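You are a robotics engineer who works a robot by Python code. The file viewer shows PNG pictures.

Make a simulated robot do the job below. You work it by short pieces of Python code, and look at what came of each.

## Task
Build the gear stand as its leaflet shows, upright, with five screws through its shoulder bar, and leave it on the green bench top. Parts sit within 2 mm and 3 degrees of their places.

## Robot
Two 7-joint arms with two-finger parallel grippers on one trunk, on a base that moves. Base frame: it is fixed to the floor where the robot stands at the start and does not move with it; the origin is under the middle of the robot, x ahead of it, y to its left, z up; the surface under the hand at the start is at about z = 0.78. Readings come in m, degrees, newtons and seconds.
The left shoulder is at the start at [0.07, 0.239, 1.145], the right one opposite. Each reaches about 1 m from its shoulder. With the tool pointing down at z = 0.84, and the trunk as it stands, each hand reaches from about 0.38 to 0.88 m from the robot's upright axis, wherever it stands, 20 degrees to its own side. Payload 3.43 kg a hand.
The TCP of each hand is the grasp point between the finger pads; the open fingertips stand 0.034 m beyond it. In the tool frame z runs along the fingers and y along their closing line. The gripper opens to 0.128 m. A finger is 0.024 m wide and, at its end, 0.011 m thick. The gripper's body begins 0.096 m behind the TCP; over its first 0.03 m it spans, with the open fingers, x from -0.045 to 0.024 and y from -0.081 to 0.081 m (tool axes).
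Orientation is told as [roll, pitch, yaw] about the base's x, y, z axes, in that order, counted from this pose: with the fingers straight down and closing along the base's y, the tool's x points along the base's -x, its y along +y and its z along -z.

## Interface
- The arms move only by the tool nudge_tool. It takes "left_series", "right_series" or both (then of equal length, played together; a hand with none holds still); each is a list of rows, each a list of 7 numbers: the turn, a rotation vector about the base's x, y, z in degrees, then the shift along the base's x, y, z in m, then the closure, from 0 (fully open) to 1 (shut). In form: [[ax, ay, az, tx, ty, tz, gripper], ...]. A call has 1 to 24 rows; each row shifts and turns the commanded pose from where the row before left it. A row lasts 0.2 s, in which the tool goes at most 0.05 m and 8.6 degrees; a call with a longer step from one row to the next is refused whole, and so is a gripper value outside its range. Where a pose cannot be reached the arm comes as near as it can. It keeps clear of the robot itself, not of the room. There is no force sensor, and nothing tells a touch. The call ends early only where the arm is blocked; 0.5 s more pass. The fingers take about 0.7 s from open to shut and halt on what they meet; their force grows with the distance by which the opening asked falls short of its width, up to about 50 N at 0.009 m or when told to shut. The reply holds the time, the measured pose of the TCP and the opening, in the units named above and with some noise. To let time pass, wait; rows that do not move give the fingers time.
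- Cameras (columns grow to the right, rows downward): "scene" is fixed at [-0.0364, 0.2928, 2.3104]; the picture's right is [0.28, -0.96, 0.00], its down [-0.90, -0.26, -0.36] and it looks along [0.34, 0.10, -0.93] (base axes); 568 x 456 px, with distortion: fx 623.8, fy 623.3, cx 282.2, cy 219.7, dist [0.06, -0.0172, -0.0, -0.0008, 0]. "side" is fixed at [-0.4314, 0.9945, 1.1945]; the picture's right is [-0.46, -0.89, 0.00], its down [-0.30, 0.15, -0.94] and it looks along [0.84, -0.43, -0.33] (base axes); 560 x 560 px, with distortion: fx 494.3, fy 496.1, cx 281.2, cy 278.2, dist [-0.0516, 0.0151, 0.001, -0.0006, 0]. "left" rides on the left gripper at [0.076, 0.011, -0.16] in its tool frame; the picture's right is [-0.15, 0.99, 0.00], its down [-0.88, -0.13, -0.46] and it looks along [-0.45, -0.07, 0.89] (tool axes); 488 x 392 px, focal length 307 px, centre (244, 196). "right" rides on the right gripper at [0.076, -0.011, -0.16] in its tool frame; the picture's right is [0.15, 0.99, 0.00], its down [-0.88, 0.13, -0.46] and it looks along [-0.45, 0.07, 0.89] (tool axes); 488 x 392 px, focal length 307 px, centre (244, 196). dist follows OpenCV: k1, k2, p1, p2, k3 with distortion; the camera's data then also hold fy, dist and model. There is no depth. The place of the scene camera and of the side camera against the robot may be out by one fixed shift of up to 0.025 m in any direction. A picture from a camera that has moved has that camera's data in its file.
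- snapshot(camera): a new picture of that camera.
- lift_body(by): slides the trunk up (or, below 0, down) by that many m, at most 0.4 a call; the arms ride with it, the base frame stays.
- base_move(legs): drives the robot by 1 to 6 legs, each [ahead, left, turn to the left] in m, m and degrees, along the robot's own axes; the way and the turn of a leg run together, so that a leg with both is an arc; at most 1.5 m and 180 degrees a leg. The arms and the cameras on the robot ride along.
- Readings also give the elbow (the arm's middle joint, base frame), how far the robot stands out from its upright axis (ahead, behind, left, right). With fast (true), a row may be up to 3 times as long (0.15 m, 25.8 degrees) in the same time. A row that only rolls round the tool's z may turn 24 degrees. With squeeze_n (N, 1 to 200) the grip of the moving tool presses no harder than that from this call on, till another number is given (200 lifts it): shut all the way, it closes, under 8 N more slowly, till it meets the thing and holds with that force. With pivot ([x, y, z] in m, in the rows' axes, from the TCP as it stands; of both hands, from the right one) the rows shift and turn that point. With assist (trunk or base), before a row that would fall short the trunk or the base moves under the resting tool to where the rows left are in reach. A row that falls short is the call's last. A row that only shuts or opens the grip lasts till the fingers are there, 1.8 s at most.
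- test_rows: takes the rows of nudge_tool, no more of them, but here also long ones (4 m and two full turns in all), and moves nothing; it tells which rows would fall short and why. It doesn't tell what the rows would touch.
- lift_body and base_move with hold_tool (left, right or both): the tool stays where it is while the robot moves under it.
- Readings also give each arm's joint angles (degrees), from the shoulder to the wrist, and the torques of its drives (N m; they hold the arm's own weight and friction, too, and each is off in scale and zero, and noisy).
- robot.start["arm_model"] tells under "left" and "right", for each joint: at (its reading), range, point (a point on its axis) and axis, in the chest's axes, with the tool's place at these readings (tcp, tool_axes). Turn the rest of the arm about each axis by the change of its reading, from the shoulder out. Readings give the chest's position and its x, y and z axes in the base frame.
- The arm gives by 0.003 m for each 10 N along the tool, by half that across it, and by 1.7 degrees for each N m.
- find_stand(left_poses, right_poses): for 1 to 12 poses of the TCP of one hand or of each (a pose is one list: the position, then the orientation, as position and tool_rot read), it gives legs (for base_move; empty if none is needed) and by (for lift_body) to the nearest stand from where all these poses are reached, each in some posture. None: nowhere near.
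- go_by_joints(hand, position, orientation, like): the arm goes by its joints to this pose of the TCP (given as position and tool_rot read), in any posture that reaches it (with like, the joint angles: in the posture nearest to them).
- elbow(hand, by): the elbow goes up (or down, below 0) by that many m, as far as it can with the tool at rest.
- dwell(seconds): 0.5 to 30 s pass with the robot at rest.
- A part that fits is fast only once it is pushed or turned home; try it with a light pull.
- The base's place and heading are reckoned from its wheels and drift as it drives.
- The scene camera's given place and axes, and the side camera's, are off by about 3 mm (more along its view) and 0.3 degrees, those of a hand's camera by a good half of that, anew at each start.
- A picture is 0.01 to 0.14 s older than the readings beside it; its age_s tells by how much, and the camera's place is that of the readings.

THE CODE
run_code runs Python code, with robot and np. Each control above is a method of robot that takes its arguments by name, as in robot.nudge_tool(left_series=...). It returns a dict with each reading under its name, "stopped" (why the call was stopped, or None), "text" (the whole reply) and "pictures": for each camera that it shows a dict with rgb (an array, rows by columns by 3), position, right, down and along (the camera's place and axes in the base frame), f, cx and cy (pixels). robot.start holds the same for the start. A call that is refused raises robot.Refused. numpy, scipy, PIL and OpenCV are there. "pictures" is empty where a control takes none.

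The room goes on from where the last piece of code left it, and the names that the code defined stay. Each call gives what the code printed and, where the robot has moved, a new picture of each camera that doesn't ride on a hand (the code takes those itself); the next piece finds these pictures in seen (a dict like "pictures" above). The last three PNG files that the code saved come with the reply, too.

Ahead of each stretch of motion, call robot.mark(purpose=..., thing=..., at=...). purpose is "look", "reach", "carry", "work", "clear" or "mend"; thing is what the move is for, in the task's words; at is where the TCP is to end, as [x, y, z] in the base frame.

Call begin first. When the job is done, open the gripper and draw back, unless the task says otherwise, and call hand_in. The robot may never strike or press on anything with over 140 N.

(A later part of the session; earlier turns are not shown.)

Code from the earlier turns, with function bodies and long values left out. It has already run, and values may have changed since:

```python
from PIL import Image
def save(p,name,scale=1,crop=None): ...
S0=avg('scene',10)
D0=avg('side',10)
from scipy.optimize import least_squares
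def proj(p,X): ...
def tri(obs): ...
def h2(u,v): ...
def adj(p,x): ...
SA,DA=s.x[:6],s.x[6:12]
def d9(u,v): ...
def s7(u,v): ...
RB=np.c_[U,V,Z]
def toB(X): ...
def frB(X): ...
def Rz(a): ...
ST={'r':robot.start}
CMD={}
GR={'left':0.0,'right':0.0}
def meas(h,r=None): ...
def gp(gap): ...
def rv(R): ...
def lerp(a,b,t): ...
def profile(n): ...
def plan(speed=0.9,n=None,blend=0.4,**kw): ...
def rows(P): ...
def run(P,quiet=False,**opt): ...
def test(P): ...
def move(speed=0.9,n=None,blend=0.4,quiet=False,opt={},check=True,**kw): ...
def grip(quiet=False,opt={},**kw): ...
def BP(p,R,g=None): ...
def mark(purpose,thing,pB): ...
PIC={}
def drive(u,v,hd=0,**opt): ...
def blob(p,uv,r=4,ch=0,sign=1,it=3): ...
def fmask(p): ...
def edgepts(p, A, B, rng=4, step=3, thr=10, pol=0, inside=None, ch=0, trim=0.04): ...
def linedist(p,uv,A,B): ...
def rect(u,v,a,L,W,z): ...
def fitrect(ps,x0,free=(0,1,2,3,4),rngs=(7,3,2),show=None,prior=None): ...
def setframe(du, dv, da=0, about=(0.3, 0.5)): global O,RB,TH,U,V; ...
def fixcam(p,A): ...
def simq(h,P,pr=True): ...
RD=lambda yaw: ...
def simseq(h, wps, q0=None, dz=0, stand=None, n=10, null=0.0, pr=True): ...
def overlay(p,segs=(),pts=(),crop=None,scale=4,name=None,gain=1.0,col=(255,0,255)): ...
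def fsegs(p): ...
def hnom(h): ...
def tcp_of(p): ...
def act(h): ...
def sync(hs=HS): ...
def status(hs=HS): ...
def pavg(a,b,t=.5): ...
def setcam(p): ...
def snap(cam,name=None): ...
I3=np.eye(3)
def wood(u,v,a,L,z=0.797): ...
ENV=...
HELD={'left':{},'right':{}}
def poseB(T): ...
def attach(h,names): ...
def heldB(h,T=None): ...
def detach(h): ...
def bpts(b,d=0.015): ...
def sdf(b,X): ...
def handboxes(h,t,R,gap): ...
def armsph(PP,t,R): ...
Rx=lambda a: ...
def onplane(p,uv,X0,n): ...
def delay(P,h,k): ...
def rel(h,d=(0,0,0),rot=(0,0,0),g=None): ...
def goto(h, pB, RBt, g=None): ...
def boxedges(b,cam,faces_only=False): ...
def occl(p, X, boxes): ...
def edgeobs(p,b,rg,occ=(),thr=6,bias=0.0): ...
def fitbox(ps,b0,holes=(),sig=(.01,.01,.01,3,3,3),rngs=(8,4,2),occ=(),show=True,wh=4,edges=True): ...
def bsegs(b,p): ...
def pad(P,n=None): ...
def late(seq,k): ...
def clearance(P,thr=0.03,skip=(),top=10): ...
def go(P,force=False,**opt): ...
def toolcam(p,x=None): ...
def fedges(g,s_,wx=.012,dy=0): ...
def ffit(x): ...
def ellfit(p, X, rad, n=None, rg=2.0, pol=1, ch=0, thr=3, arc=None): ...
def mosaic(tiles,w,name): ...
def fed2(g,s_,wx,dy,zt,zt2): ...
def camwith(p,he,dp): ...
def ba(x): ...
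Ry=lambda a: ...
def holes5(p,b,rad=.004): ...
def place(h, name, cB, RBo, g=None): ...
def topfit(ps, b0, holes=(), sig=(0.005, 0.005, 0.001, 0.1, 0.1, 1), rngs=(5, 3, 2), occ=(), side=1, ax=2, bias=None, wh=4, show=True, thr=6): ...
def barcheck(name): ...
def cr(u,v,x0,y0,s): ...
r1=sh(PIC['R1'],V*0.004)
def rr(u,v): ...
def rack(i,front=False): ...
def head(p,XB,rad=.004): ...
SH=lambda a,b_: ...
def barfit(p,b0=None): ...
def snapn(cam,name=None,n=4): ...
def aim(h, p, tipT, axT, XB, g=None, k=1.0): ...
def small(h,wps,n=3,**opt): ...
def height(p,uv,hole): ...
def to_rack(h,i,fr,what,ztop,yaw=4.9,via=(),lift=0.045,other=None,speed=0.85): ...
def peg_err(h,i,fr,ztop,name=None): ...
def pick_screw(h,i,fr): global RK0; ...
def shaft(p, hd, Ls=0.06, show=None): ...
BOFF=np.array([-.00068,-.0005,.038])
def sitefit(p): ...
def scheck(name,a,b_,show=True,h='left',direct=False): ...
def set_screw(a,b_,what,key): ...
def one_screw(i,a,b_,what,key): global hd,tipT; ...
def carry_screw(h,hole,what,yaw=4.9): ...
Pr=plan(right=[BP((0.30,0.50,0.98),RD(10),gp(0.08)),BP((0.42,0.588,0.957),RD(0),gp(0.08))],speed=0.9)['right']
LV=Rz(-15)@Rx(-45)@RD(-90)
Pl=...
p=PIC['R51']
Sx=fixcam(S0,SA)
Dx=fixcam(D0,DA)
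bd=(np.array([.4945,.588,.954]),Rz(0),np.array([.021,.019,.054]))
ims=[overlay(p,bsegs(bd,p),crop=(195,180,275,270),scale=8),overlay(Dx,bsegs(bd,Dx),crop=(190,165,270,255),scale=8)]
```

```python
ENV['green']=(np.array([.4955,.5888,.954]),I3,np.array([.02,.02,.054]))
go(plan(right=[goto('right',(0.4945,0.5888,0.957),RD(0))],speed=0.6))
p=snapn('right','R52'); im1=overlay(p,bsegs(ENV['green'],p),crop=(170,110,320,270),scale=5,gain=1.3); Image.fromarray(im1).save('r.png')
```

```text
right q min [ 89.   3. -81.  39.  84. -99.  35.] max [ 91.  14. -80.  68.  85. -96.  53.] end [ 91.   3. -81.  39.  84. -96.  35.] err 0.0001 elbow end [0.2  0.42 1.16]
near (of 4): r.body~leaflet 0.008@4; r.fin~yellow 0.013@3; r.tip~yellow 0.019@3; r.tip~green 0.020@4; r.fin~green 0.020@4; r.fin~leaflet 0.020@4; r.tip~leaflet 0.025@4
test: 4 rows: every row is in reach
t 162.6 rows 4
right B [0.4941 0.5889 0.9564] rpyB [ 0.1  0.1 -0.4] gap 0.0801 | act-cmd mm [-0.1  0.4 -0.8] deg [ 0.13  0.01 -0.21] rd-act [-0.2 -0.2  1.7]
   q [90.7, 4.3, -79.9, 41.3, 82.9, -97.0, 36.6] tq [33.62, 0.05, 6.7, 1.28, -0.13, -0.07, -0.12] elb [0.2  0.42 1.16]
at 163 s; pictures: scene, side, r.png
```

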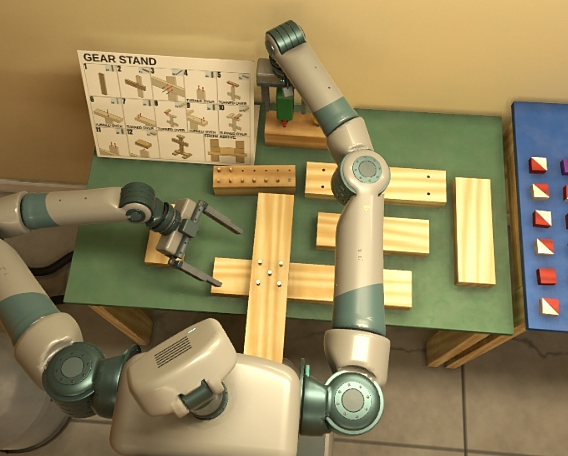

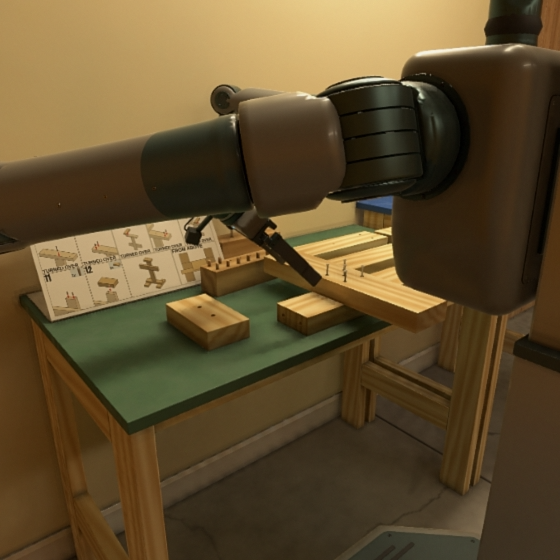

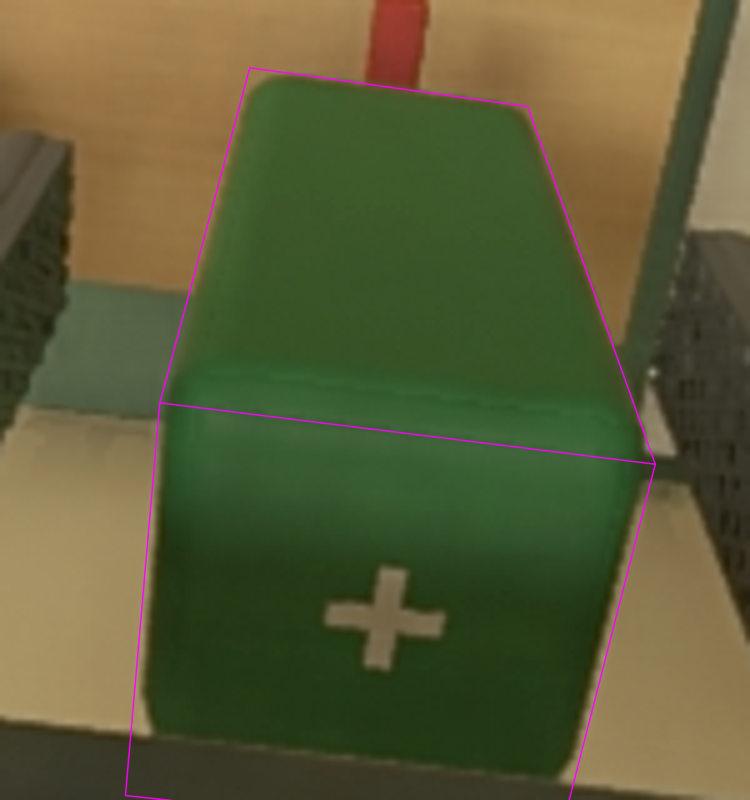

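```python
grip(right=1.0); p=snapn('right','R53'); DRV_HOME=(poseB(p['tcp']),poseB(CMD['right']))
im1=overlay(p,crop=(170,80,320,270),scale=4,gain=1.3)
attach('right',['green']); mark('carry','green cordless screwdriver',(0.4945,0.5888,1.035))
go(plan(right=[rel('right',(0,0,0.078))],speed=0.5),force=True)
p=snapn('right','R54'); mosaic([im1,overlay(p,crop=(170,80,320,270),scale=4,gain=1.3)],2,'r.png')
D=snapn('side'); overlay(D,crop=(190,165,290,265),scale=7,name='d.png',gain=1.3)
S=snapn('scene'); overlay(S,crop=(240,50,340,160),scale=7,name='s.png',gain=1.1)
```

```text
t 164.4 rows 1
right B [0.4936 0.5896 0.9574] rpyB [ 0.1  0.  -0.4] gap 0.0417 | act-cmd mm [-0.6  1.1  0.2] deg [ 0.13 -0.09 -0.24] rd-act [ 0.2 -0.6  0.7]
   q [90.7, 4.4, -79.9, 41.8, 82.8, -96.9, 36.9] tq [32.77, -0.49, 6.13, 1.19, 0.06, -0.52, -0.08] elb [0.2  0.41 1.16]
right q min [  91.    1.  -80.   33.   83. -102.   32.] max [ 97.   3. -79.  39.  84. -97.  35.] end [  97.    1.  -79.   33.   84. -102.   32.] err 0.0001 elbow end [0.2  0.44 1.21]
near (of 5): r.body~leaflet 0.017@1
test: 5 rows: every row is in reach
t 165.9 rows 5
right B [0.4957 0.5861 1.0362] rpyB [ 0.   0.2 -0.4] gap 0.0417 | act-cmd mm [ 1.4 -2.4  1. ] deg [ 0.04  0.12 -0.23] rd-act [-1.2 -0.6  0.2]
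   q [96.7, 1.8, -77.2, 35.0, 83.2, -102.8, 33.2] tq [35.39, -1.17, 6.66, 1.8, -0.1, -0.18, -0.16] elb [0.19 0.43 1.21]
at 166 s; pictures: scene, side, r.png, d.png, s.png
```

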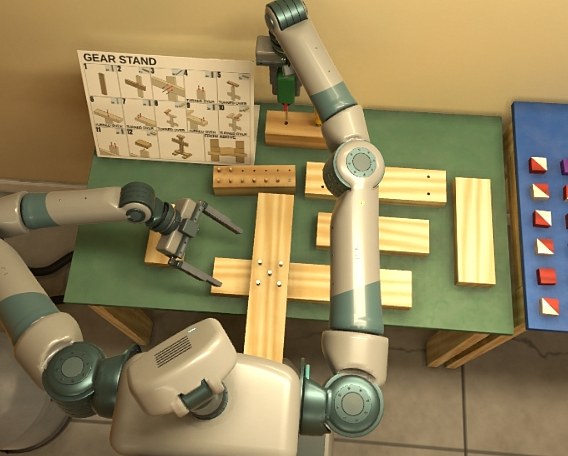

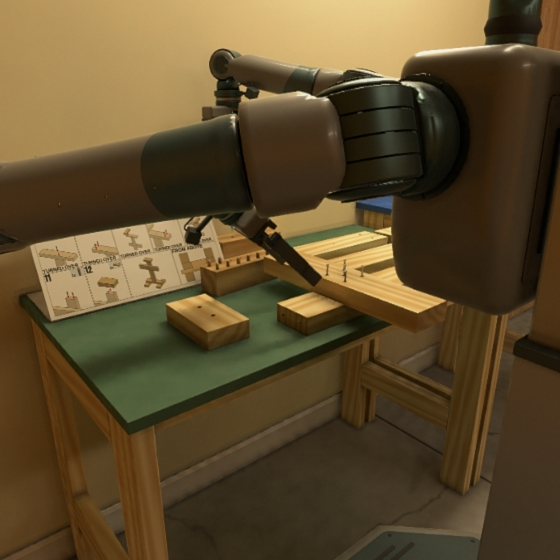

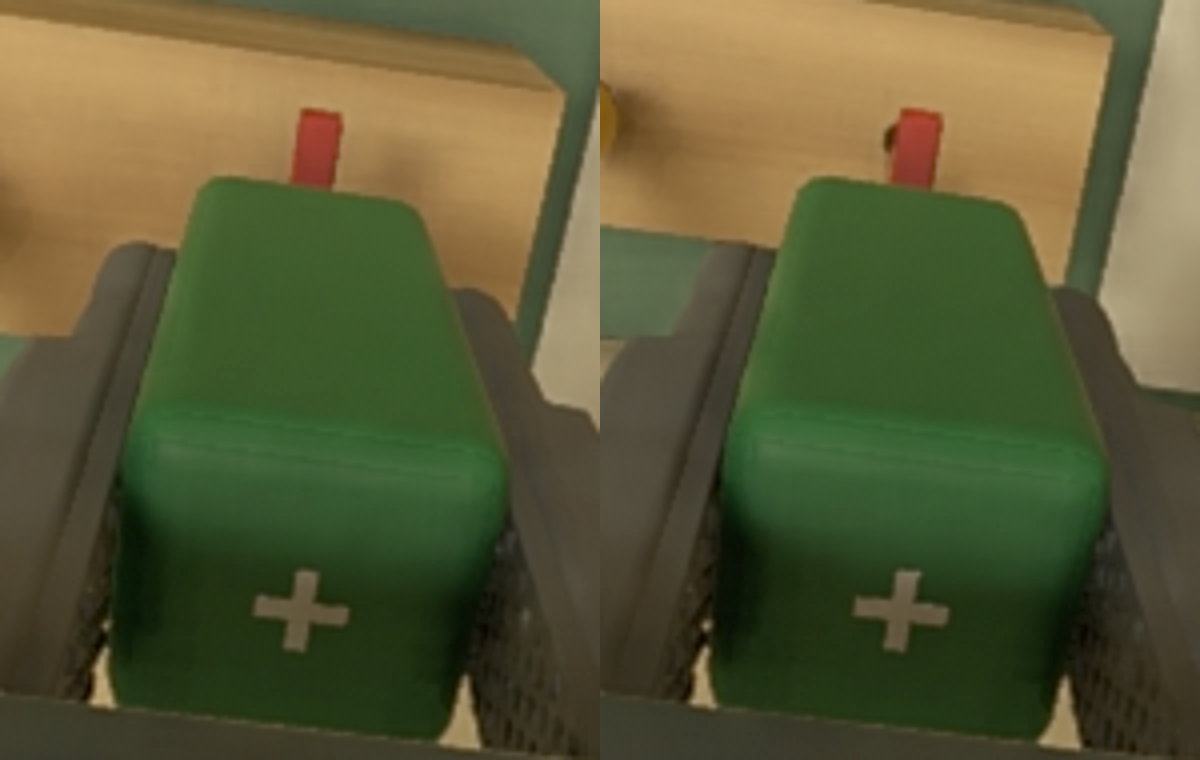

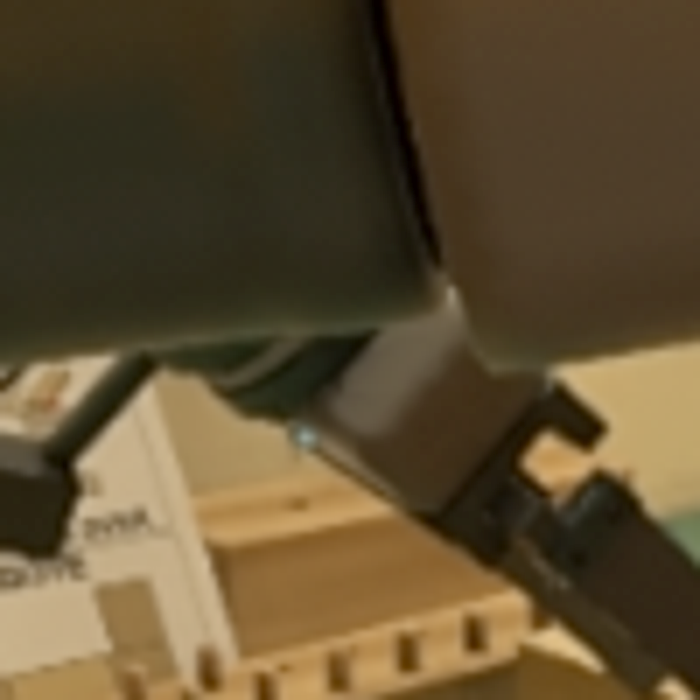

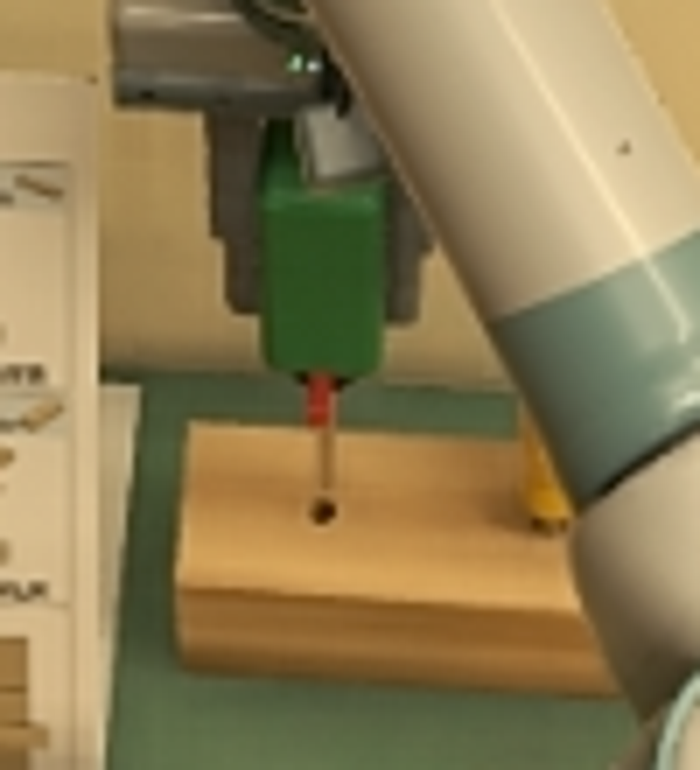

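```python
HELD['right']['bit']=(np.array([-.0015,0,.12]),I3,np.array([.003,.003,.045]))
c0=SH(0,0); mark('carry','green cordless screwdriver to the middle screw',(c0[0],c0[1],1.045))
go(plan(right=[BP((0.40,0.586,1.07),RD(0)),BP((c0[0],c0[1],1.10),RD(0)),BP((c0[0]-.0015,c0[1],1.06),RD(0))],speed=0.8))
pl=snapn('left','L55'); pr=snapn('right','R55'); save(pr,'r.png',2)
overlay(pl,crop=(190,150,320,270),scale=7,name='l.png',gain=1.2)
```

```text
right q min [  94.    1.  -77.   33.   83. -112.   32.] max [  98.   22.  -64.  131.  114. -102.  114.] end [  95.   21.  -67.  131.  111. -106.  114.] err 0.0001 elbow end [0.18 0.29 1.19]
near (of 13): r.bit~scr2_ 0.017@13; r.bit~holder 0.027@1
test: 13 rows: every row is in reach
t 169.9 rows 13
right B [0.0791 0.5945 1.0598] rpyB [-0.2  0.1  0.2] gap 0.0417 | act-cmd mm [ 0.9  0.  -0.2] deg [-0.22  0.09  0.16] rd-act [-0.5 -1.  -0.2]
   q [110.0, 24.9, -82.2, 131.4, 114.1, -90.0, 107.3] tq [21.76, -1.26, 8.61, -3.18, 0.02, -0.07, -0.19] elb [0.15 0.27 1.29]
at 170 s; pictures: scene, side, r.png, l.png
```

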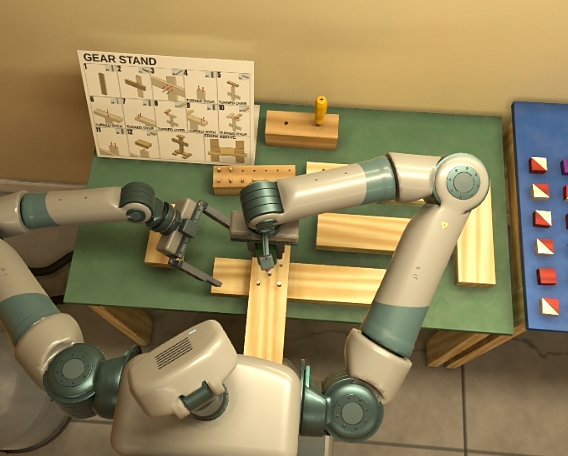

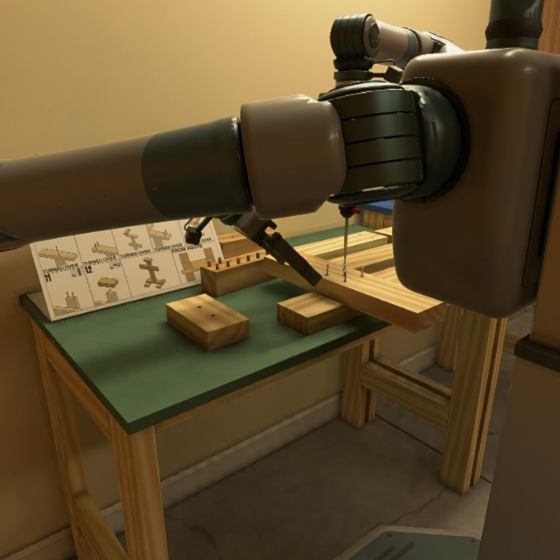

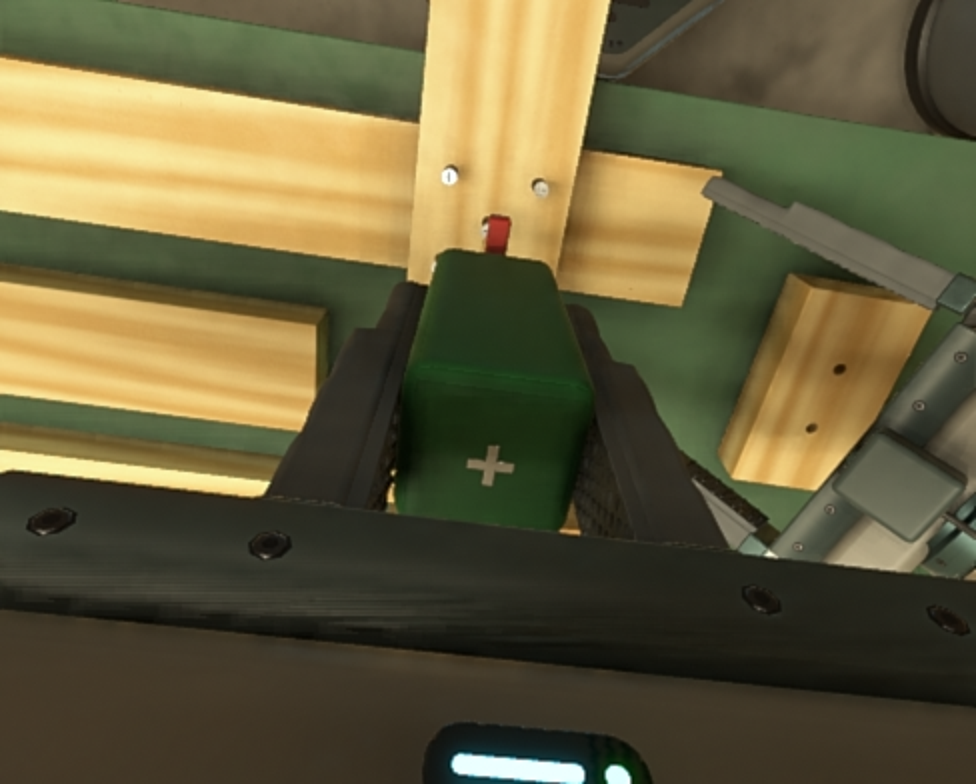

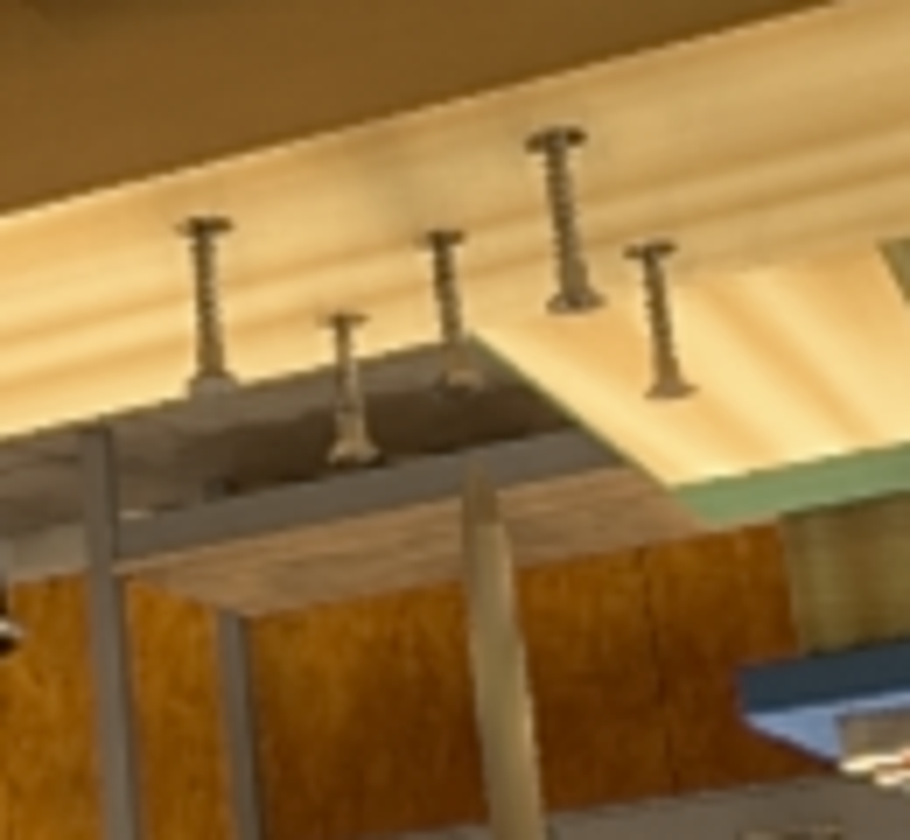

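```python
FIVE=[(-.025,-.025),(-.025,.025),(0,0),(.025,-.025),(.025,.025)]
def sitefit(p,occ2=()):
    oc=[(ENV['shoulder'][0],ENV['shoulder'][1],ENV['shoulder'][2]+.002)]+list(occ2)
    bp=topfit([p],ENV['post'],sig=(.005,.005,.001,.1,.1,1),occ=oc,show=False)
    return (bp[0]+bp[1]@[.1,0,0]+BOFF,Rz(.18)@bp[1]@Rz(-90),ENV['shoulder'][2])
def Locc(): t,R=poseB(act('left')); return list(handboxes('left',t,R,ST['r']['left_finger_gap']).values())
def Docc(p): b=heldB('right',poseB(p['tcp']))['green']; return [(b[0],b[1],b[2]+.004)]
b=sitefit(pr,Locc()+Docc(pr)); print('site by R',b[0],np.degrees(rv(b[1])))
b2=topfit([pr],b,sig=(.0001,.005,.0005,.1,.1,1),occ=Docc(pr))
for a,b_ in FIVE[:2]:
    X=b[0]+b[1]@[a,b_,.019+.0215]; e=head(pr,X); print('head - model',((toB(e[2])-X)*1000).round(2),e[1],e[3])
SITE=b
mouth=[cr(*q,190,150,7) for q in[(343,320),(205,225),(443,237),(650,248),(555,138)]]; heads=[cr(*q,190,150,7) for q in[(354,457),(213,388),(462,383),(670,391),(577,302)]]
XM=np.array([b[0]+b[1]@[a,b_,.019] for a,b_ in FIVE])
print(proj(pl,frB(XM))-mouth)
s=least_squares(lambda x:np.r_[((proj(adj(pl,x),frB(XM))-mouth)/.25).ravel(),x/([.001]*3+[.002]*3)],np.zeros(6),x_scale=.001); LADJ=s.x; plc=adj(pl,LADJ); print(LADJ,s.fun[:10].round(1))
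def onv(p,uv,X):
    # point of the ray in the upright plane through X that faces the camera
    n=frB(X)-p['position']; n[2]=0; return toB(onplane(p,uv,frB(X),n/np.linalg.norm(n))[0])
for X,q in zip(XM,heads): print('head',((onv(plc,q,X)-X)*1000).round(1))
t,R=poseB(pr['tcp'])
for q in[(474,459),(487,530),(519,830)]:
    X=toB(onplane(plc,cr(*q,190,150,7),frB(t),RB@R[:,1])[0]); print('bit in tool',((X-t)@R*1000).round(1))
D=snapn('side',None,6); overlay(D,pts=[frB(x) for x in XM]+[frB(t+R@[-.0015,0,z]) for z in(.1,.17)],crop=(320,200,375,290),scale=11,name='d.png',gain=1.2)
```

```text
site by R [0.0796 0.594  0.8364] [0.0036 0.0046 0.4924]
face [0.0796 0.5943 0.8364] d mm [-0.   0.4  0. ] deg [-0.    0.01 -0.01] bias 0.24 med px 0.05 edges [(0, 43), (2, 45)]
head - model [0.1  0.43 0.  ] 0.004112295759593536 9.4506634143224e-05
head - model [-0.8   0.28  0.  ] 0.0035238537461903074 0.00044563358179762583
[[ 0.3424 -0.0924]
 [ 0.2942  0.2567]
 [-0.3631  0.2591]
 [ 0.3899  0.249 ]
 [ 0.1932  0.375 ]]
[-0.     -0.0003  0.0002  0.0002 -0.0004  0.0004] [ 0.7 -1.1  0.4  0.1 -2.1  0.2  1.   0.2  0.1  0.5]
head [-0.8  0.3 22.5]
head [-0.9  0.4 23.1]
head [ 0.6 -0.2 21.9]
head [-0.6  0.1 22.3]
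head [-0.2  0.1 22.3]
bit in tool [ -1.8  -0.  171.4]
bit in tool [ -2.3  -0.  161.2]
bit in tool [ -1.5  -0.  121.1]
at 170 s; pictures: d.png
```

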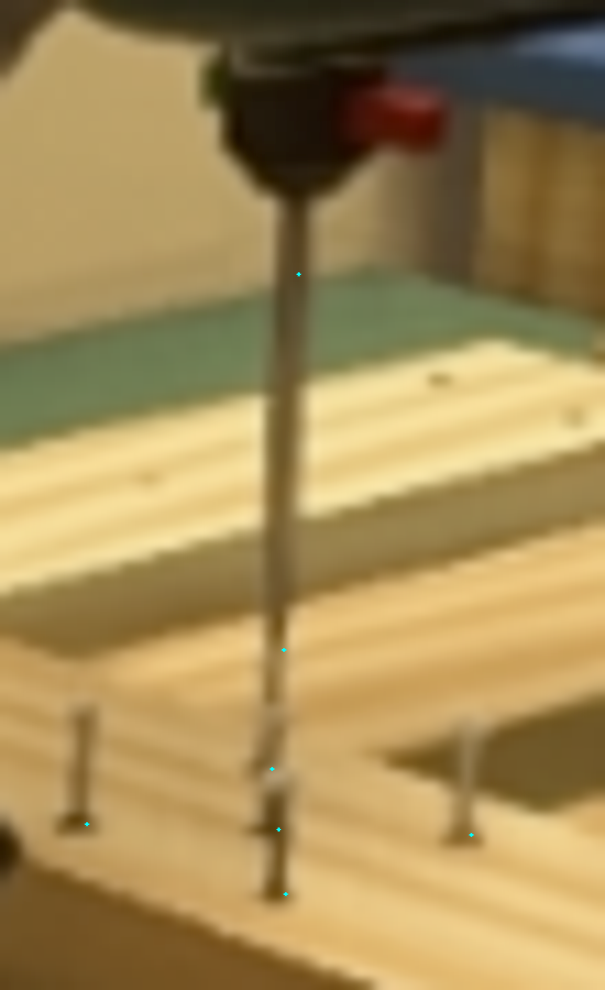

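```python
BIT=np.array([-.002,0,.172]); HELD['right']['bit']=(np.array([-.002,0,.125]),I3,np.array([.003,.003,.047]))
def bitpos(name=None):
    p=snapn('right',name,2); t,R=poseB(p['tcp']); b=sitefit(p,Locc()+Docc(p)); return b[1].T@(t+R@BIT-b[0])-[0,0,.019],p,b
def lview(scale=5,crop=(200,155,310,235)):
    p=snapn('left',None,2); return overlay(p,crop=crop,scale=scale,gain=1.2)[::-1,::-1]
print('tip on site mm',bitpos()[0]*1000)
mark('work','middle screw',(c0[0],c0[1],1.025))
ims=[lview()]
small('right',[rel('right',(-0.0004,0.0003,-0.004)),rel('right',(-0.0004,0.0003,-0.011))],n=3); print('tip on site mm',bitpos()[0]*1000); ims.append(lview())
small('right',[rel('right',(0,0,-0.006))],n=3); x,pr,_=bitpos(); print('tip on site mm',x*1000); ims.append(lview())
mosaic(ims,2,'l.png'); overlay(pr,crop=(170,60,320,200),scale=5,name='r.png')
```

```text
tip on site mm [ 1.2209 -0.0763 32.4137]
  cmd mm [ -0.4   0.3 -11. ] act-cmd [0.4 0.4 0.4] z 1.0494 gap 0.0417 dq [-0.9 -0.2 -0.8  0.8 -1.3  0.6  0.5] tq [22.21, -0.37, 8.66, -2.9] t 170.9
tip on site mm [ 0.9215  0.5364 22.0875]
  cmd mm [ 0.  0. -6.] act-cmd [ 0.5 -0.5  3.5] z 1.0465 gap 0.0417 dq [-0.4  0.1 -0.3  0.1 -0.5  0.1  0. ] tq [19.46, -1.32, 5.98, -1.88] t 171.7
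tip on site mm [ 1.4103  0.0111 18.8118]
at 174 s; pictures: scene, side, l.png, r.png
```

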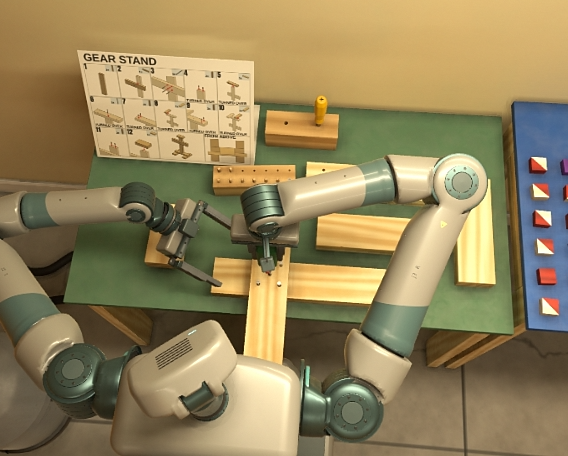

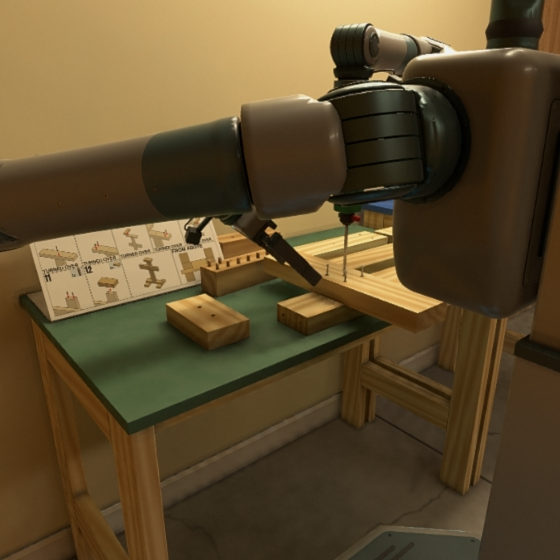

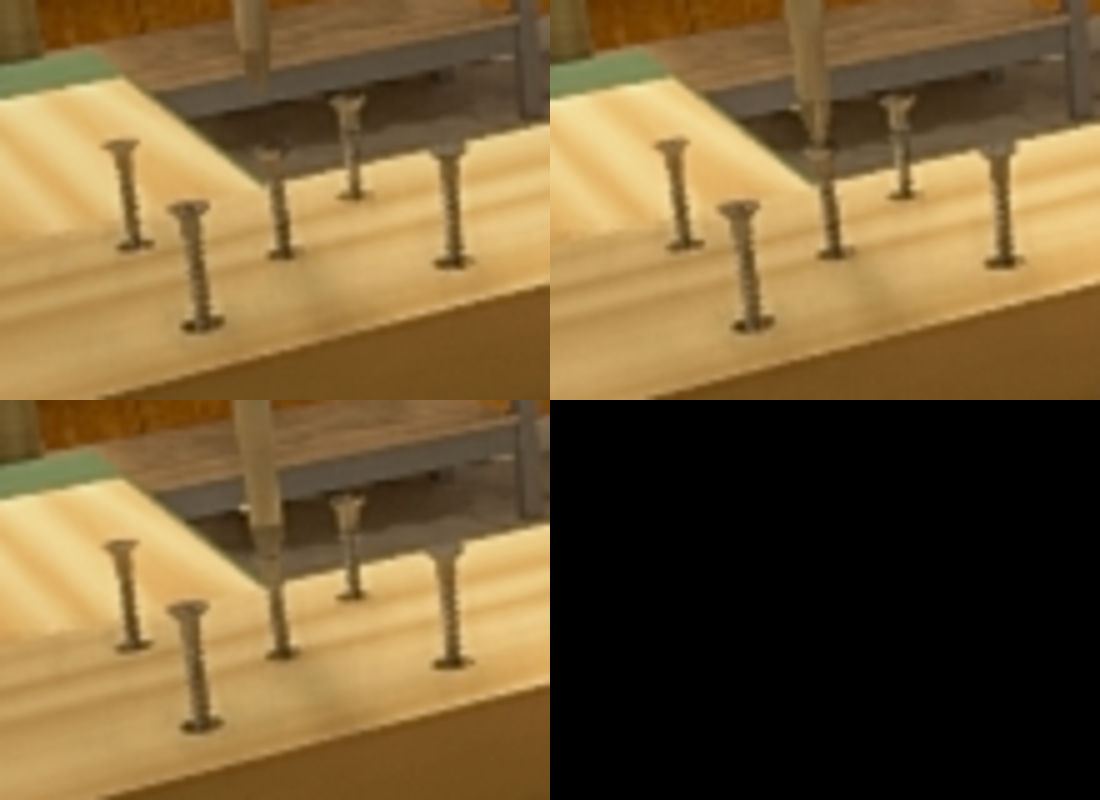

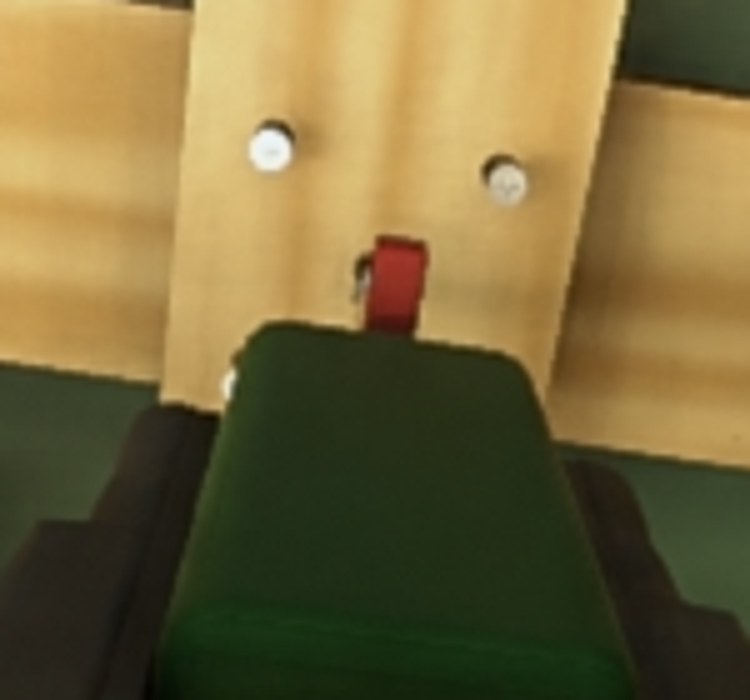

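```python
ims=[lview()]
def dwell(s): r=robot.dwell(seconds=s); ST['r']=r; return r
r=dwell(0.5); status(['right']); print(r['clock']); x,pr,_=bitpos(); print('tip on site mm',x*1000); ims.append(lview())
mosaic(ims,2,'l.png')
mosaic([overlay(snap('left'),crop=(230,180,280,240),scale=8,gain=1.2)[::-1,::-1] for i in range(3)],3,'l2.png')
```

```text
right B [0.079  0.5947 1.045 ] rpyB [0.1 0.1 0.3] gap 0.0417 | act-cmd mm [ 1.2 -0.1  2. ] deg [0.06 0.14 0.29] rd-act [-0.6 -1.1 -0.1]
   q [108.5, 25.0, -83.3, 132.5, 112.0, -89.1, 107.7] tq [20.5, -1.04, 6.84, -2.32, -0.06, -0.24, -0.06] elb [0.15 0.26 1.28]
176.5
tip on site mm [ 1.1793  0.0855 17.5606]
at 177 s; pictures: scene, side, l.png, l2.png
```

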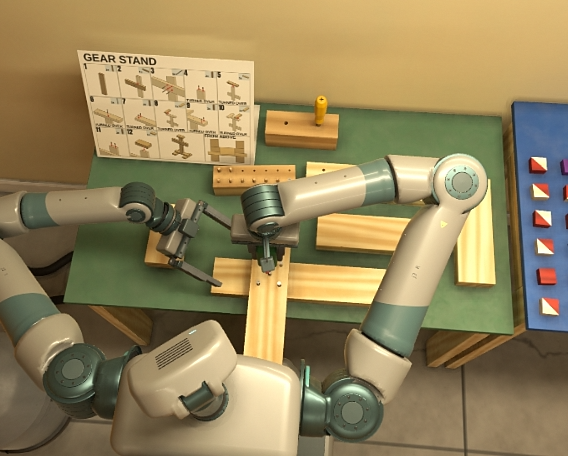

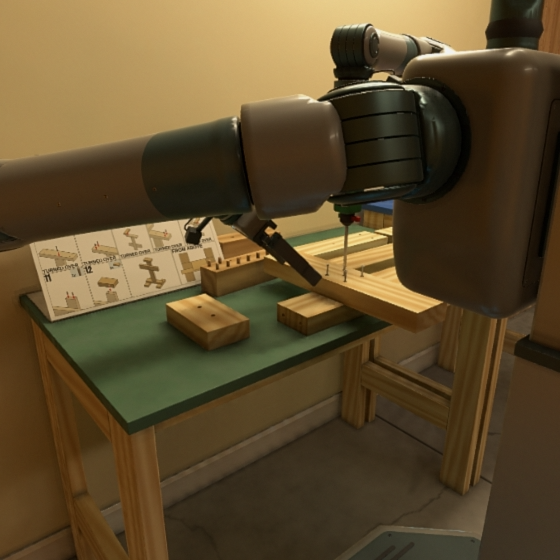

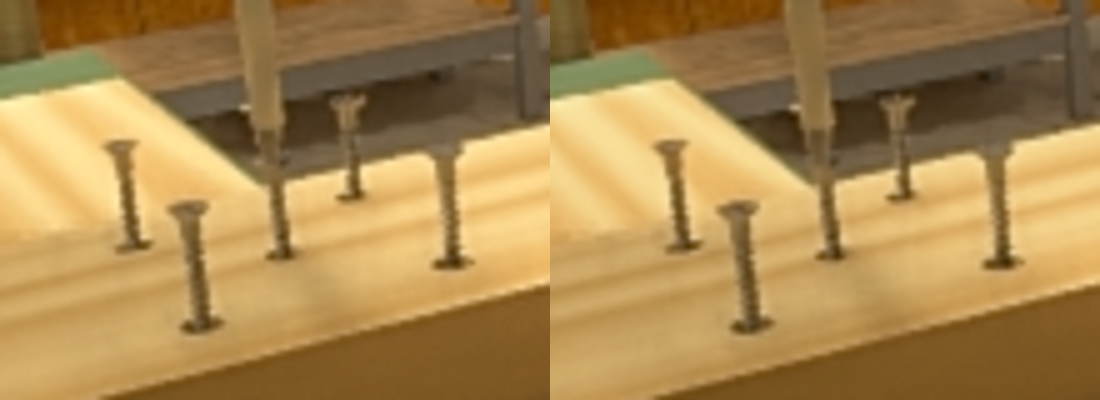

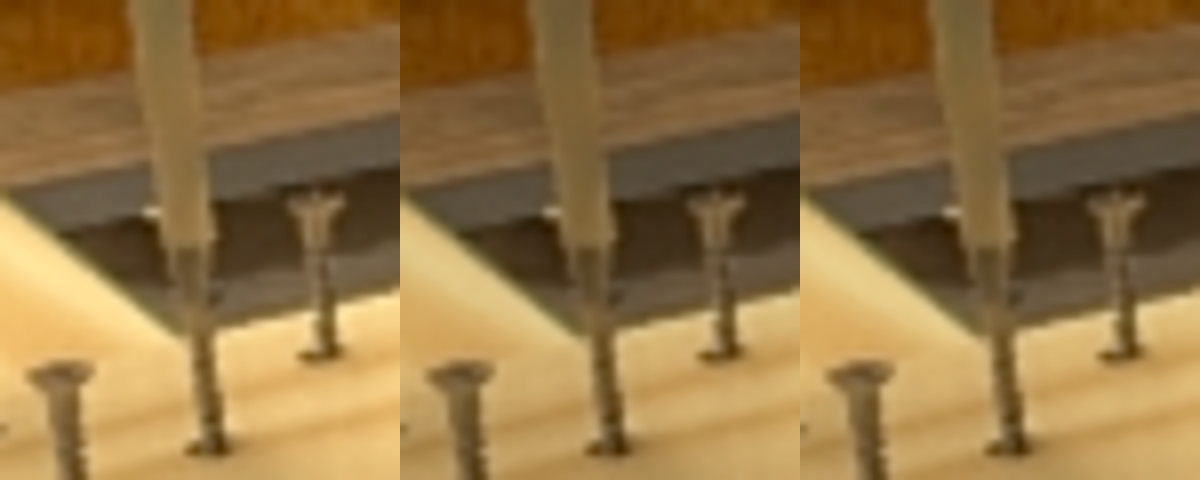

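```python
def feed(h,d,n,lat=(0,0)):
    a=(CMD[h][0],CMD[h][1],GR[h]); w=rel(h,(lat[0],lat[1],-d)); w=(w[0],w[1],GR[h]); P={h:[lerp(a,w,k/n) for k in range(n+1)]}
    r=run(P,True); t=act(h); print('  feed %.1f: act-cmd'%(d*1000),((t[0]-CMD[h][0])@RB*1000).round(1),'z %.4f'%t[0][2],'tq',r[h+'_joint torques'],'t',r['clock']); return r
feed('right',0.008,10,(-0.0005,0)); x,pr,_=bitpos(); print('tip on site mm',x*1000); ims=[lview()]
dwell(0.5); status(['right']); x,pr,b=bitpos(); print('tip on site mm',x*1000,b[0],np.degrees(rv(b[1]))); ims.append(lview()); mosaic(ims,2,'l.png')
```

```text
feed 8.0: act-cmd [ 0.3 -0.3  8. ] z 1.0430 tq [16.5, -1.55, 2.49, -1.01, -0.08, 0.07, 0.06] t 178.7
tip on site mm [ 0.9372 -0.0075 14.5021]
right B [0.0778 0.5946 1.0398] rpyB [0.1 0.  0.2] gap 0.0417 | act-cmd mm [ 0.5 -0.2  4.8] deg [0.06 0.   0.24] rd-act [-0.2 -0.5  0.5]
   q [108.1, 25.0, -83.6, 132.9, 111.3, -88.9, 107.9] tq [19.12, -1.94, 3.98, -2.84, -0.09, -0.21, 0.12] elb [0.15 0.26 1.27]
tip on site mm [ 1.053   0.2731 12.414 ] [0.0787 0.5946 0.8363] [0.009  0.0042 0.496 ]
at 183 s; pictures: scene, side, l.png
```

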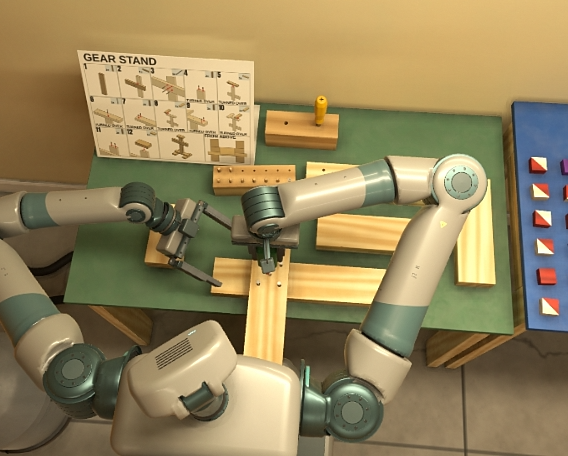

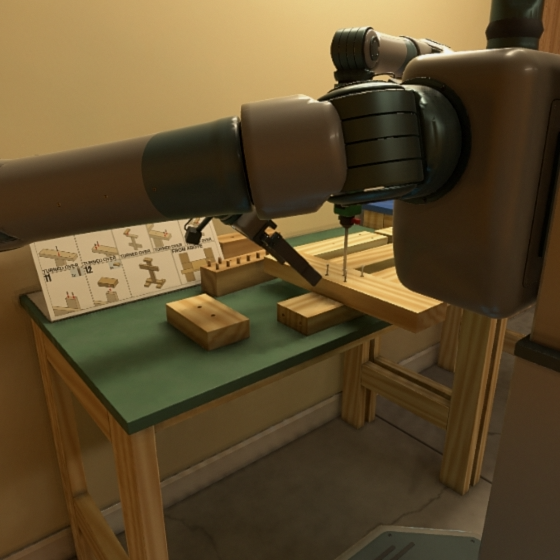

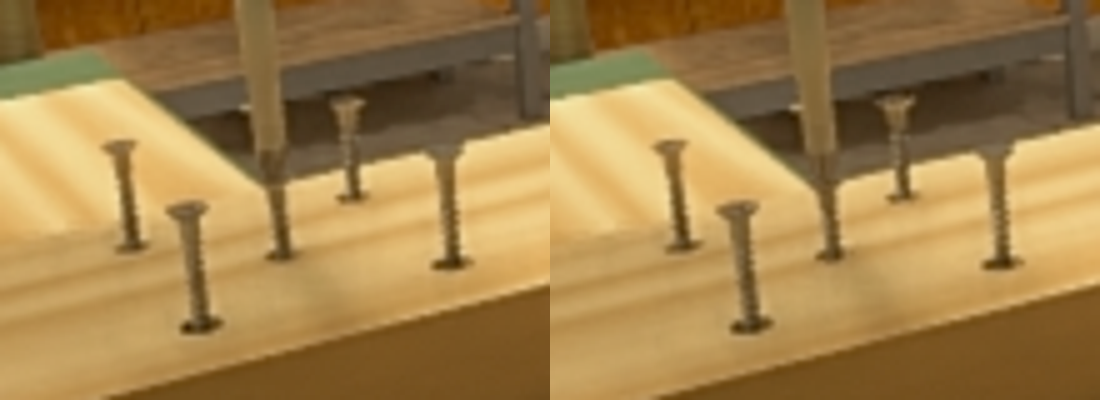

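```python
def feedq(h,d,n,lead=0.0,lat=(0,0)):
    a=(CMD[h][0],CMD[h][1],GR[h]); S=[a]
    for k in range(1,n+1):
        w=rel(h,(lat[0]*k/n,lat[1]*k/n,-(lead*min(1,k/3)+d*k/n))); S.append((w[0],w[1],GR[h]))
    r=run({h:S},True); z=r[h+'_position'][2]; df=z-CMD[h][0][2]
    print('  feed: z %.4f give %.1f'%(z,df*1000),'rot',np.round(np.degrees(rv(meas(h)[1]@CMD[h][1].T)),1),'tq',r[h+'_joint torques'][::2],'t',r['clock']); return z,df
z,df=feedq('right',0.006,24,lead=0.004)
z,df=feedq('right',0.005,20,lead=0.008-df)
x,pr,b=bitpos(); print('tip on site mm',x*1000,b[0],np.degrees(rv(b[1]))); Image.fromarray(lview(8)).save('l.png')
```

```text
feed: z 1.0322 give 7.2 rot [ 0.2 -0.2  0.5] tq [14.83, 2.93, 0.1, 0.24] t 190.7
  feed: z 1.0268 give 7.6 rot [-0.1 -0.   0.7] tq [15.3, 1.71, -0.22, 0.42] t 194.9
tip on site mm [ 1.0063  0.6514 -1.2732] [0.0795 0.5944 0.8362] [0.0128 0.0032 0.4588]
at 197 s; pictures: scene, side, l.png
```

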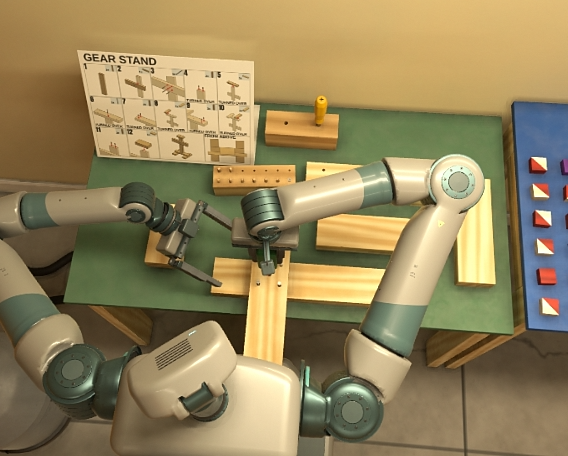

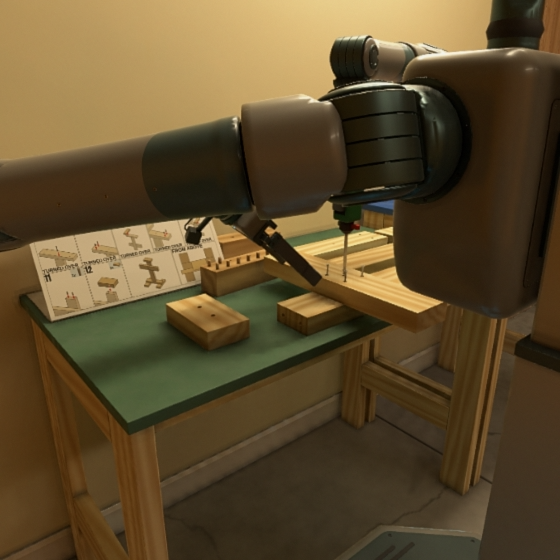

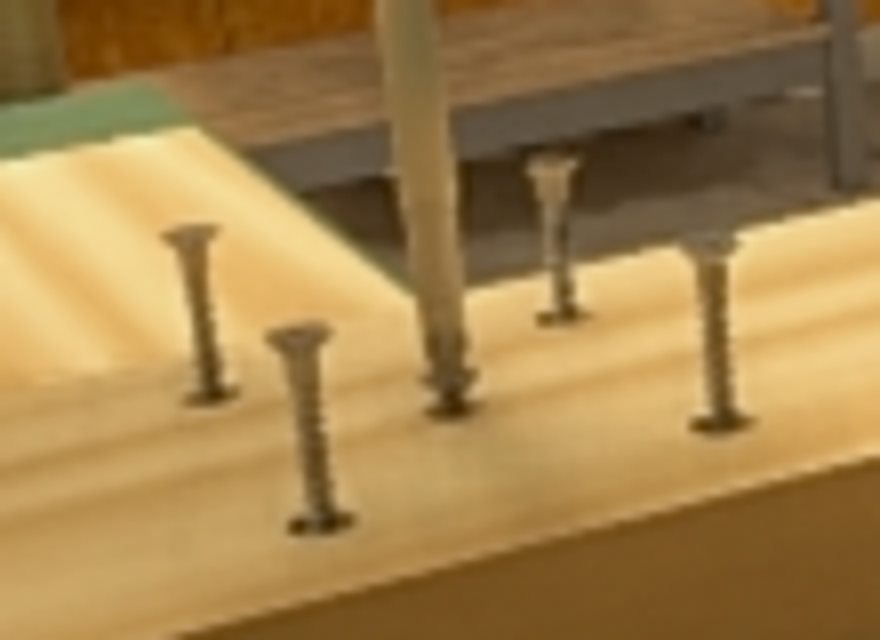

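```python
z,df=feedq('right',0.003,10,lead=0.0025)
for k in range(4):
    z0=z; z,df=feedq('right',0.0,3,lead=max(0,0.008-df))
    if z0-z<0.0002 and k>0: break
im=lview(8); x,pr,b=bitpos(); print('tip on site mm',x*1000,b[0],np.degrees(rv(b[1]))); Image.fromarray(im).save('l.png')
```

```text
feed: z 1.0246 give 10.9 rot [0.  0.  0.8] tq [13.51, 0.97, -0.48, 0.41] t 200.6
  feed: z 1.0225 give 8.8 rot [0.  0.  0.8] tq [15.15, 2.04, -0.24, 0.26] t 201.5
  feed: z 1.0220 give 8.3 rot [0.  0.  0.8] tq [15.06, 1.71, -0.27, 0.4] t 202.4
  feed: z 1.0227 give 9.0 rot [0.  0.  0.8] tq [15.16, 1.85, -0.38, 0.28] t 203.2
tip on site mm [ 1.1504  0.1665 -5.2759] [0.0794 0.5944 0.8366] [0.0073 0.0029 0.518 ]
at 203 s; pictures: scene, side, l.png
```

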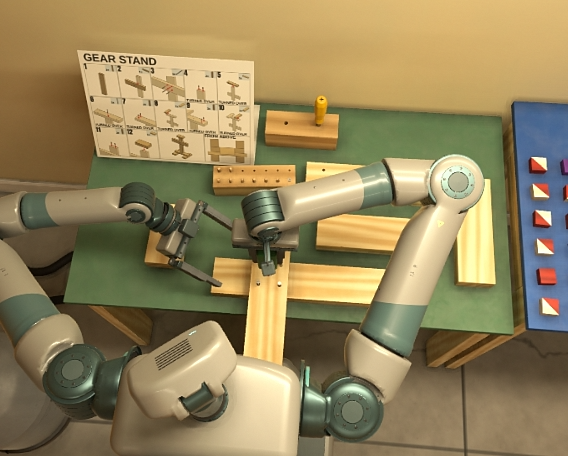

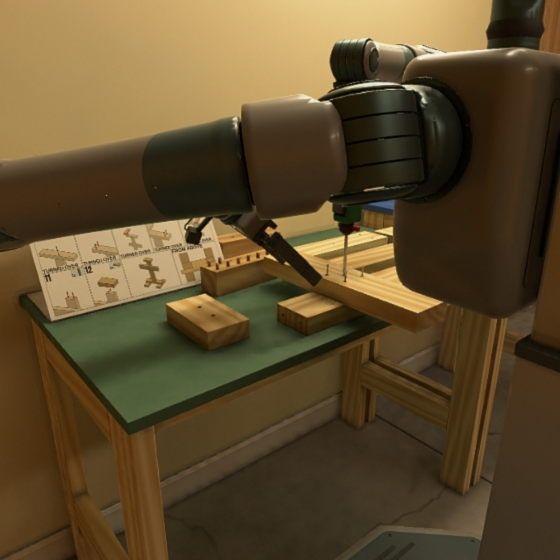

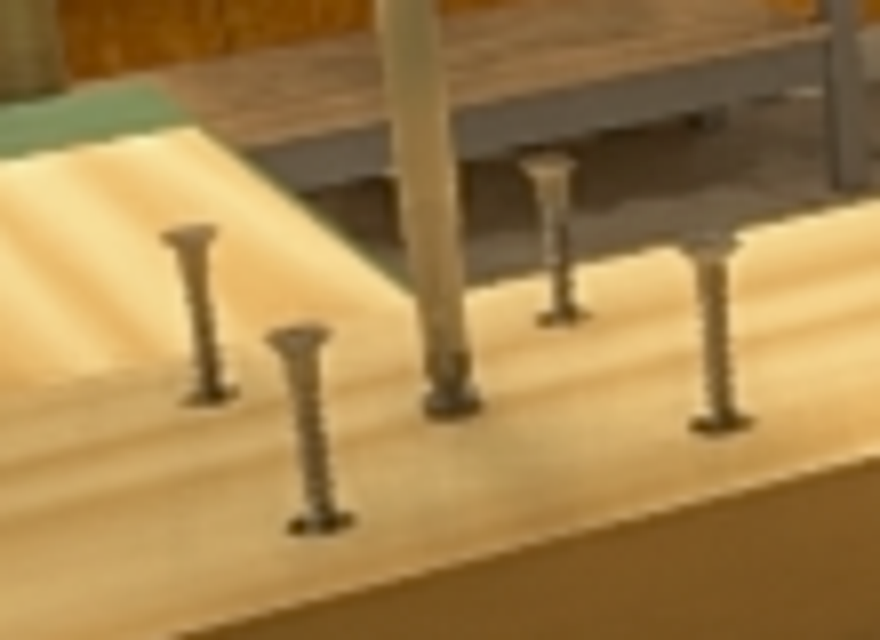

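```python
ENV.pop('scr2_')
def to_screw(a,b_,what):
    x,p,b=bitpos(); t,R=poseB(p['tcp']); X=b[0]+b[1]@[a,b_,.019]; give=act('right')[0][2]-CMD['right'][0][2]
    tg=X-R@BIT; mark('reach',what,tg+[0,0,.02])
    c=toB(CMD['right'][0]); Rc=CMD['right'][1]
    W=[(frB([c[0],c[1],tg[2]+.043]),Rc),(frB([tg[0]-.0005,tg[1],tg[2]+.05]),Rc),(frB([tg[0]-.0005,tg[1],tg[2]+.029]),Rc)]
    go(plan(right=W,speed=0.4,blend=0.3))
to_screw(-.025,-.025,'near right screw')
x,pr,b=bitpos('R60'); print('tip on site mm',x*1000)
pl=snapn('left','L60',6); Image.fromarray(overlay(pl,crop=(210,160,300,225),scale=12,gain=1.2)[::-1,::-1]).save('l.png'); overlay(pr,crop=(190,80,320,170),scale=7,name='r.png')
```

```text
right q min [105.  24. -86. 131. 107. -91. 107.] max [112.  28. -80. 137. 118. -88. 110.] end [110.  28. -81. 137. 115. -89. 110.] err 0.0000 elbow end [0.14 0.24 1.28]
near (of 7): r.bit~shoulder -0.005@1; r.bit~scr0_ 0.007@7; r.bit~scr4_ 0.025@2; r.bit~scr3_ 0.026@1; r.bit~scr1_ 0.026@2
test: 7 rows: every row is in reach
t 205.3 rows 7
right B [0.0518 0.569  1.0574] rpyB [ 0.   0.1 -0.1] gap 0.0418 | act-cmd mm [-0.3 -0.2  0.8] deg [ 0.02  0.11 -0.08] rd-act [-0.4 -0.4  0.7]
   q [110.5, 28.2, -80.9, 137.3, 115.9, -89.1, 110.1] tq [20.69, -0.81, 6.87, -3.13, -0.14, 0.1, -0.13] elb [0.13 0.24 1.29]
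tip on site mm [-25.2117 -25.6022  30.1594]
at 205 s; pictures: scene, side, l.png, r.png
```

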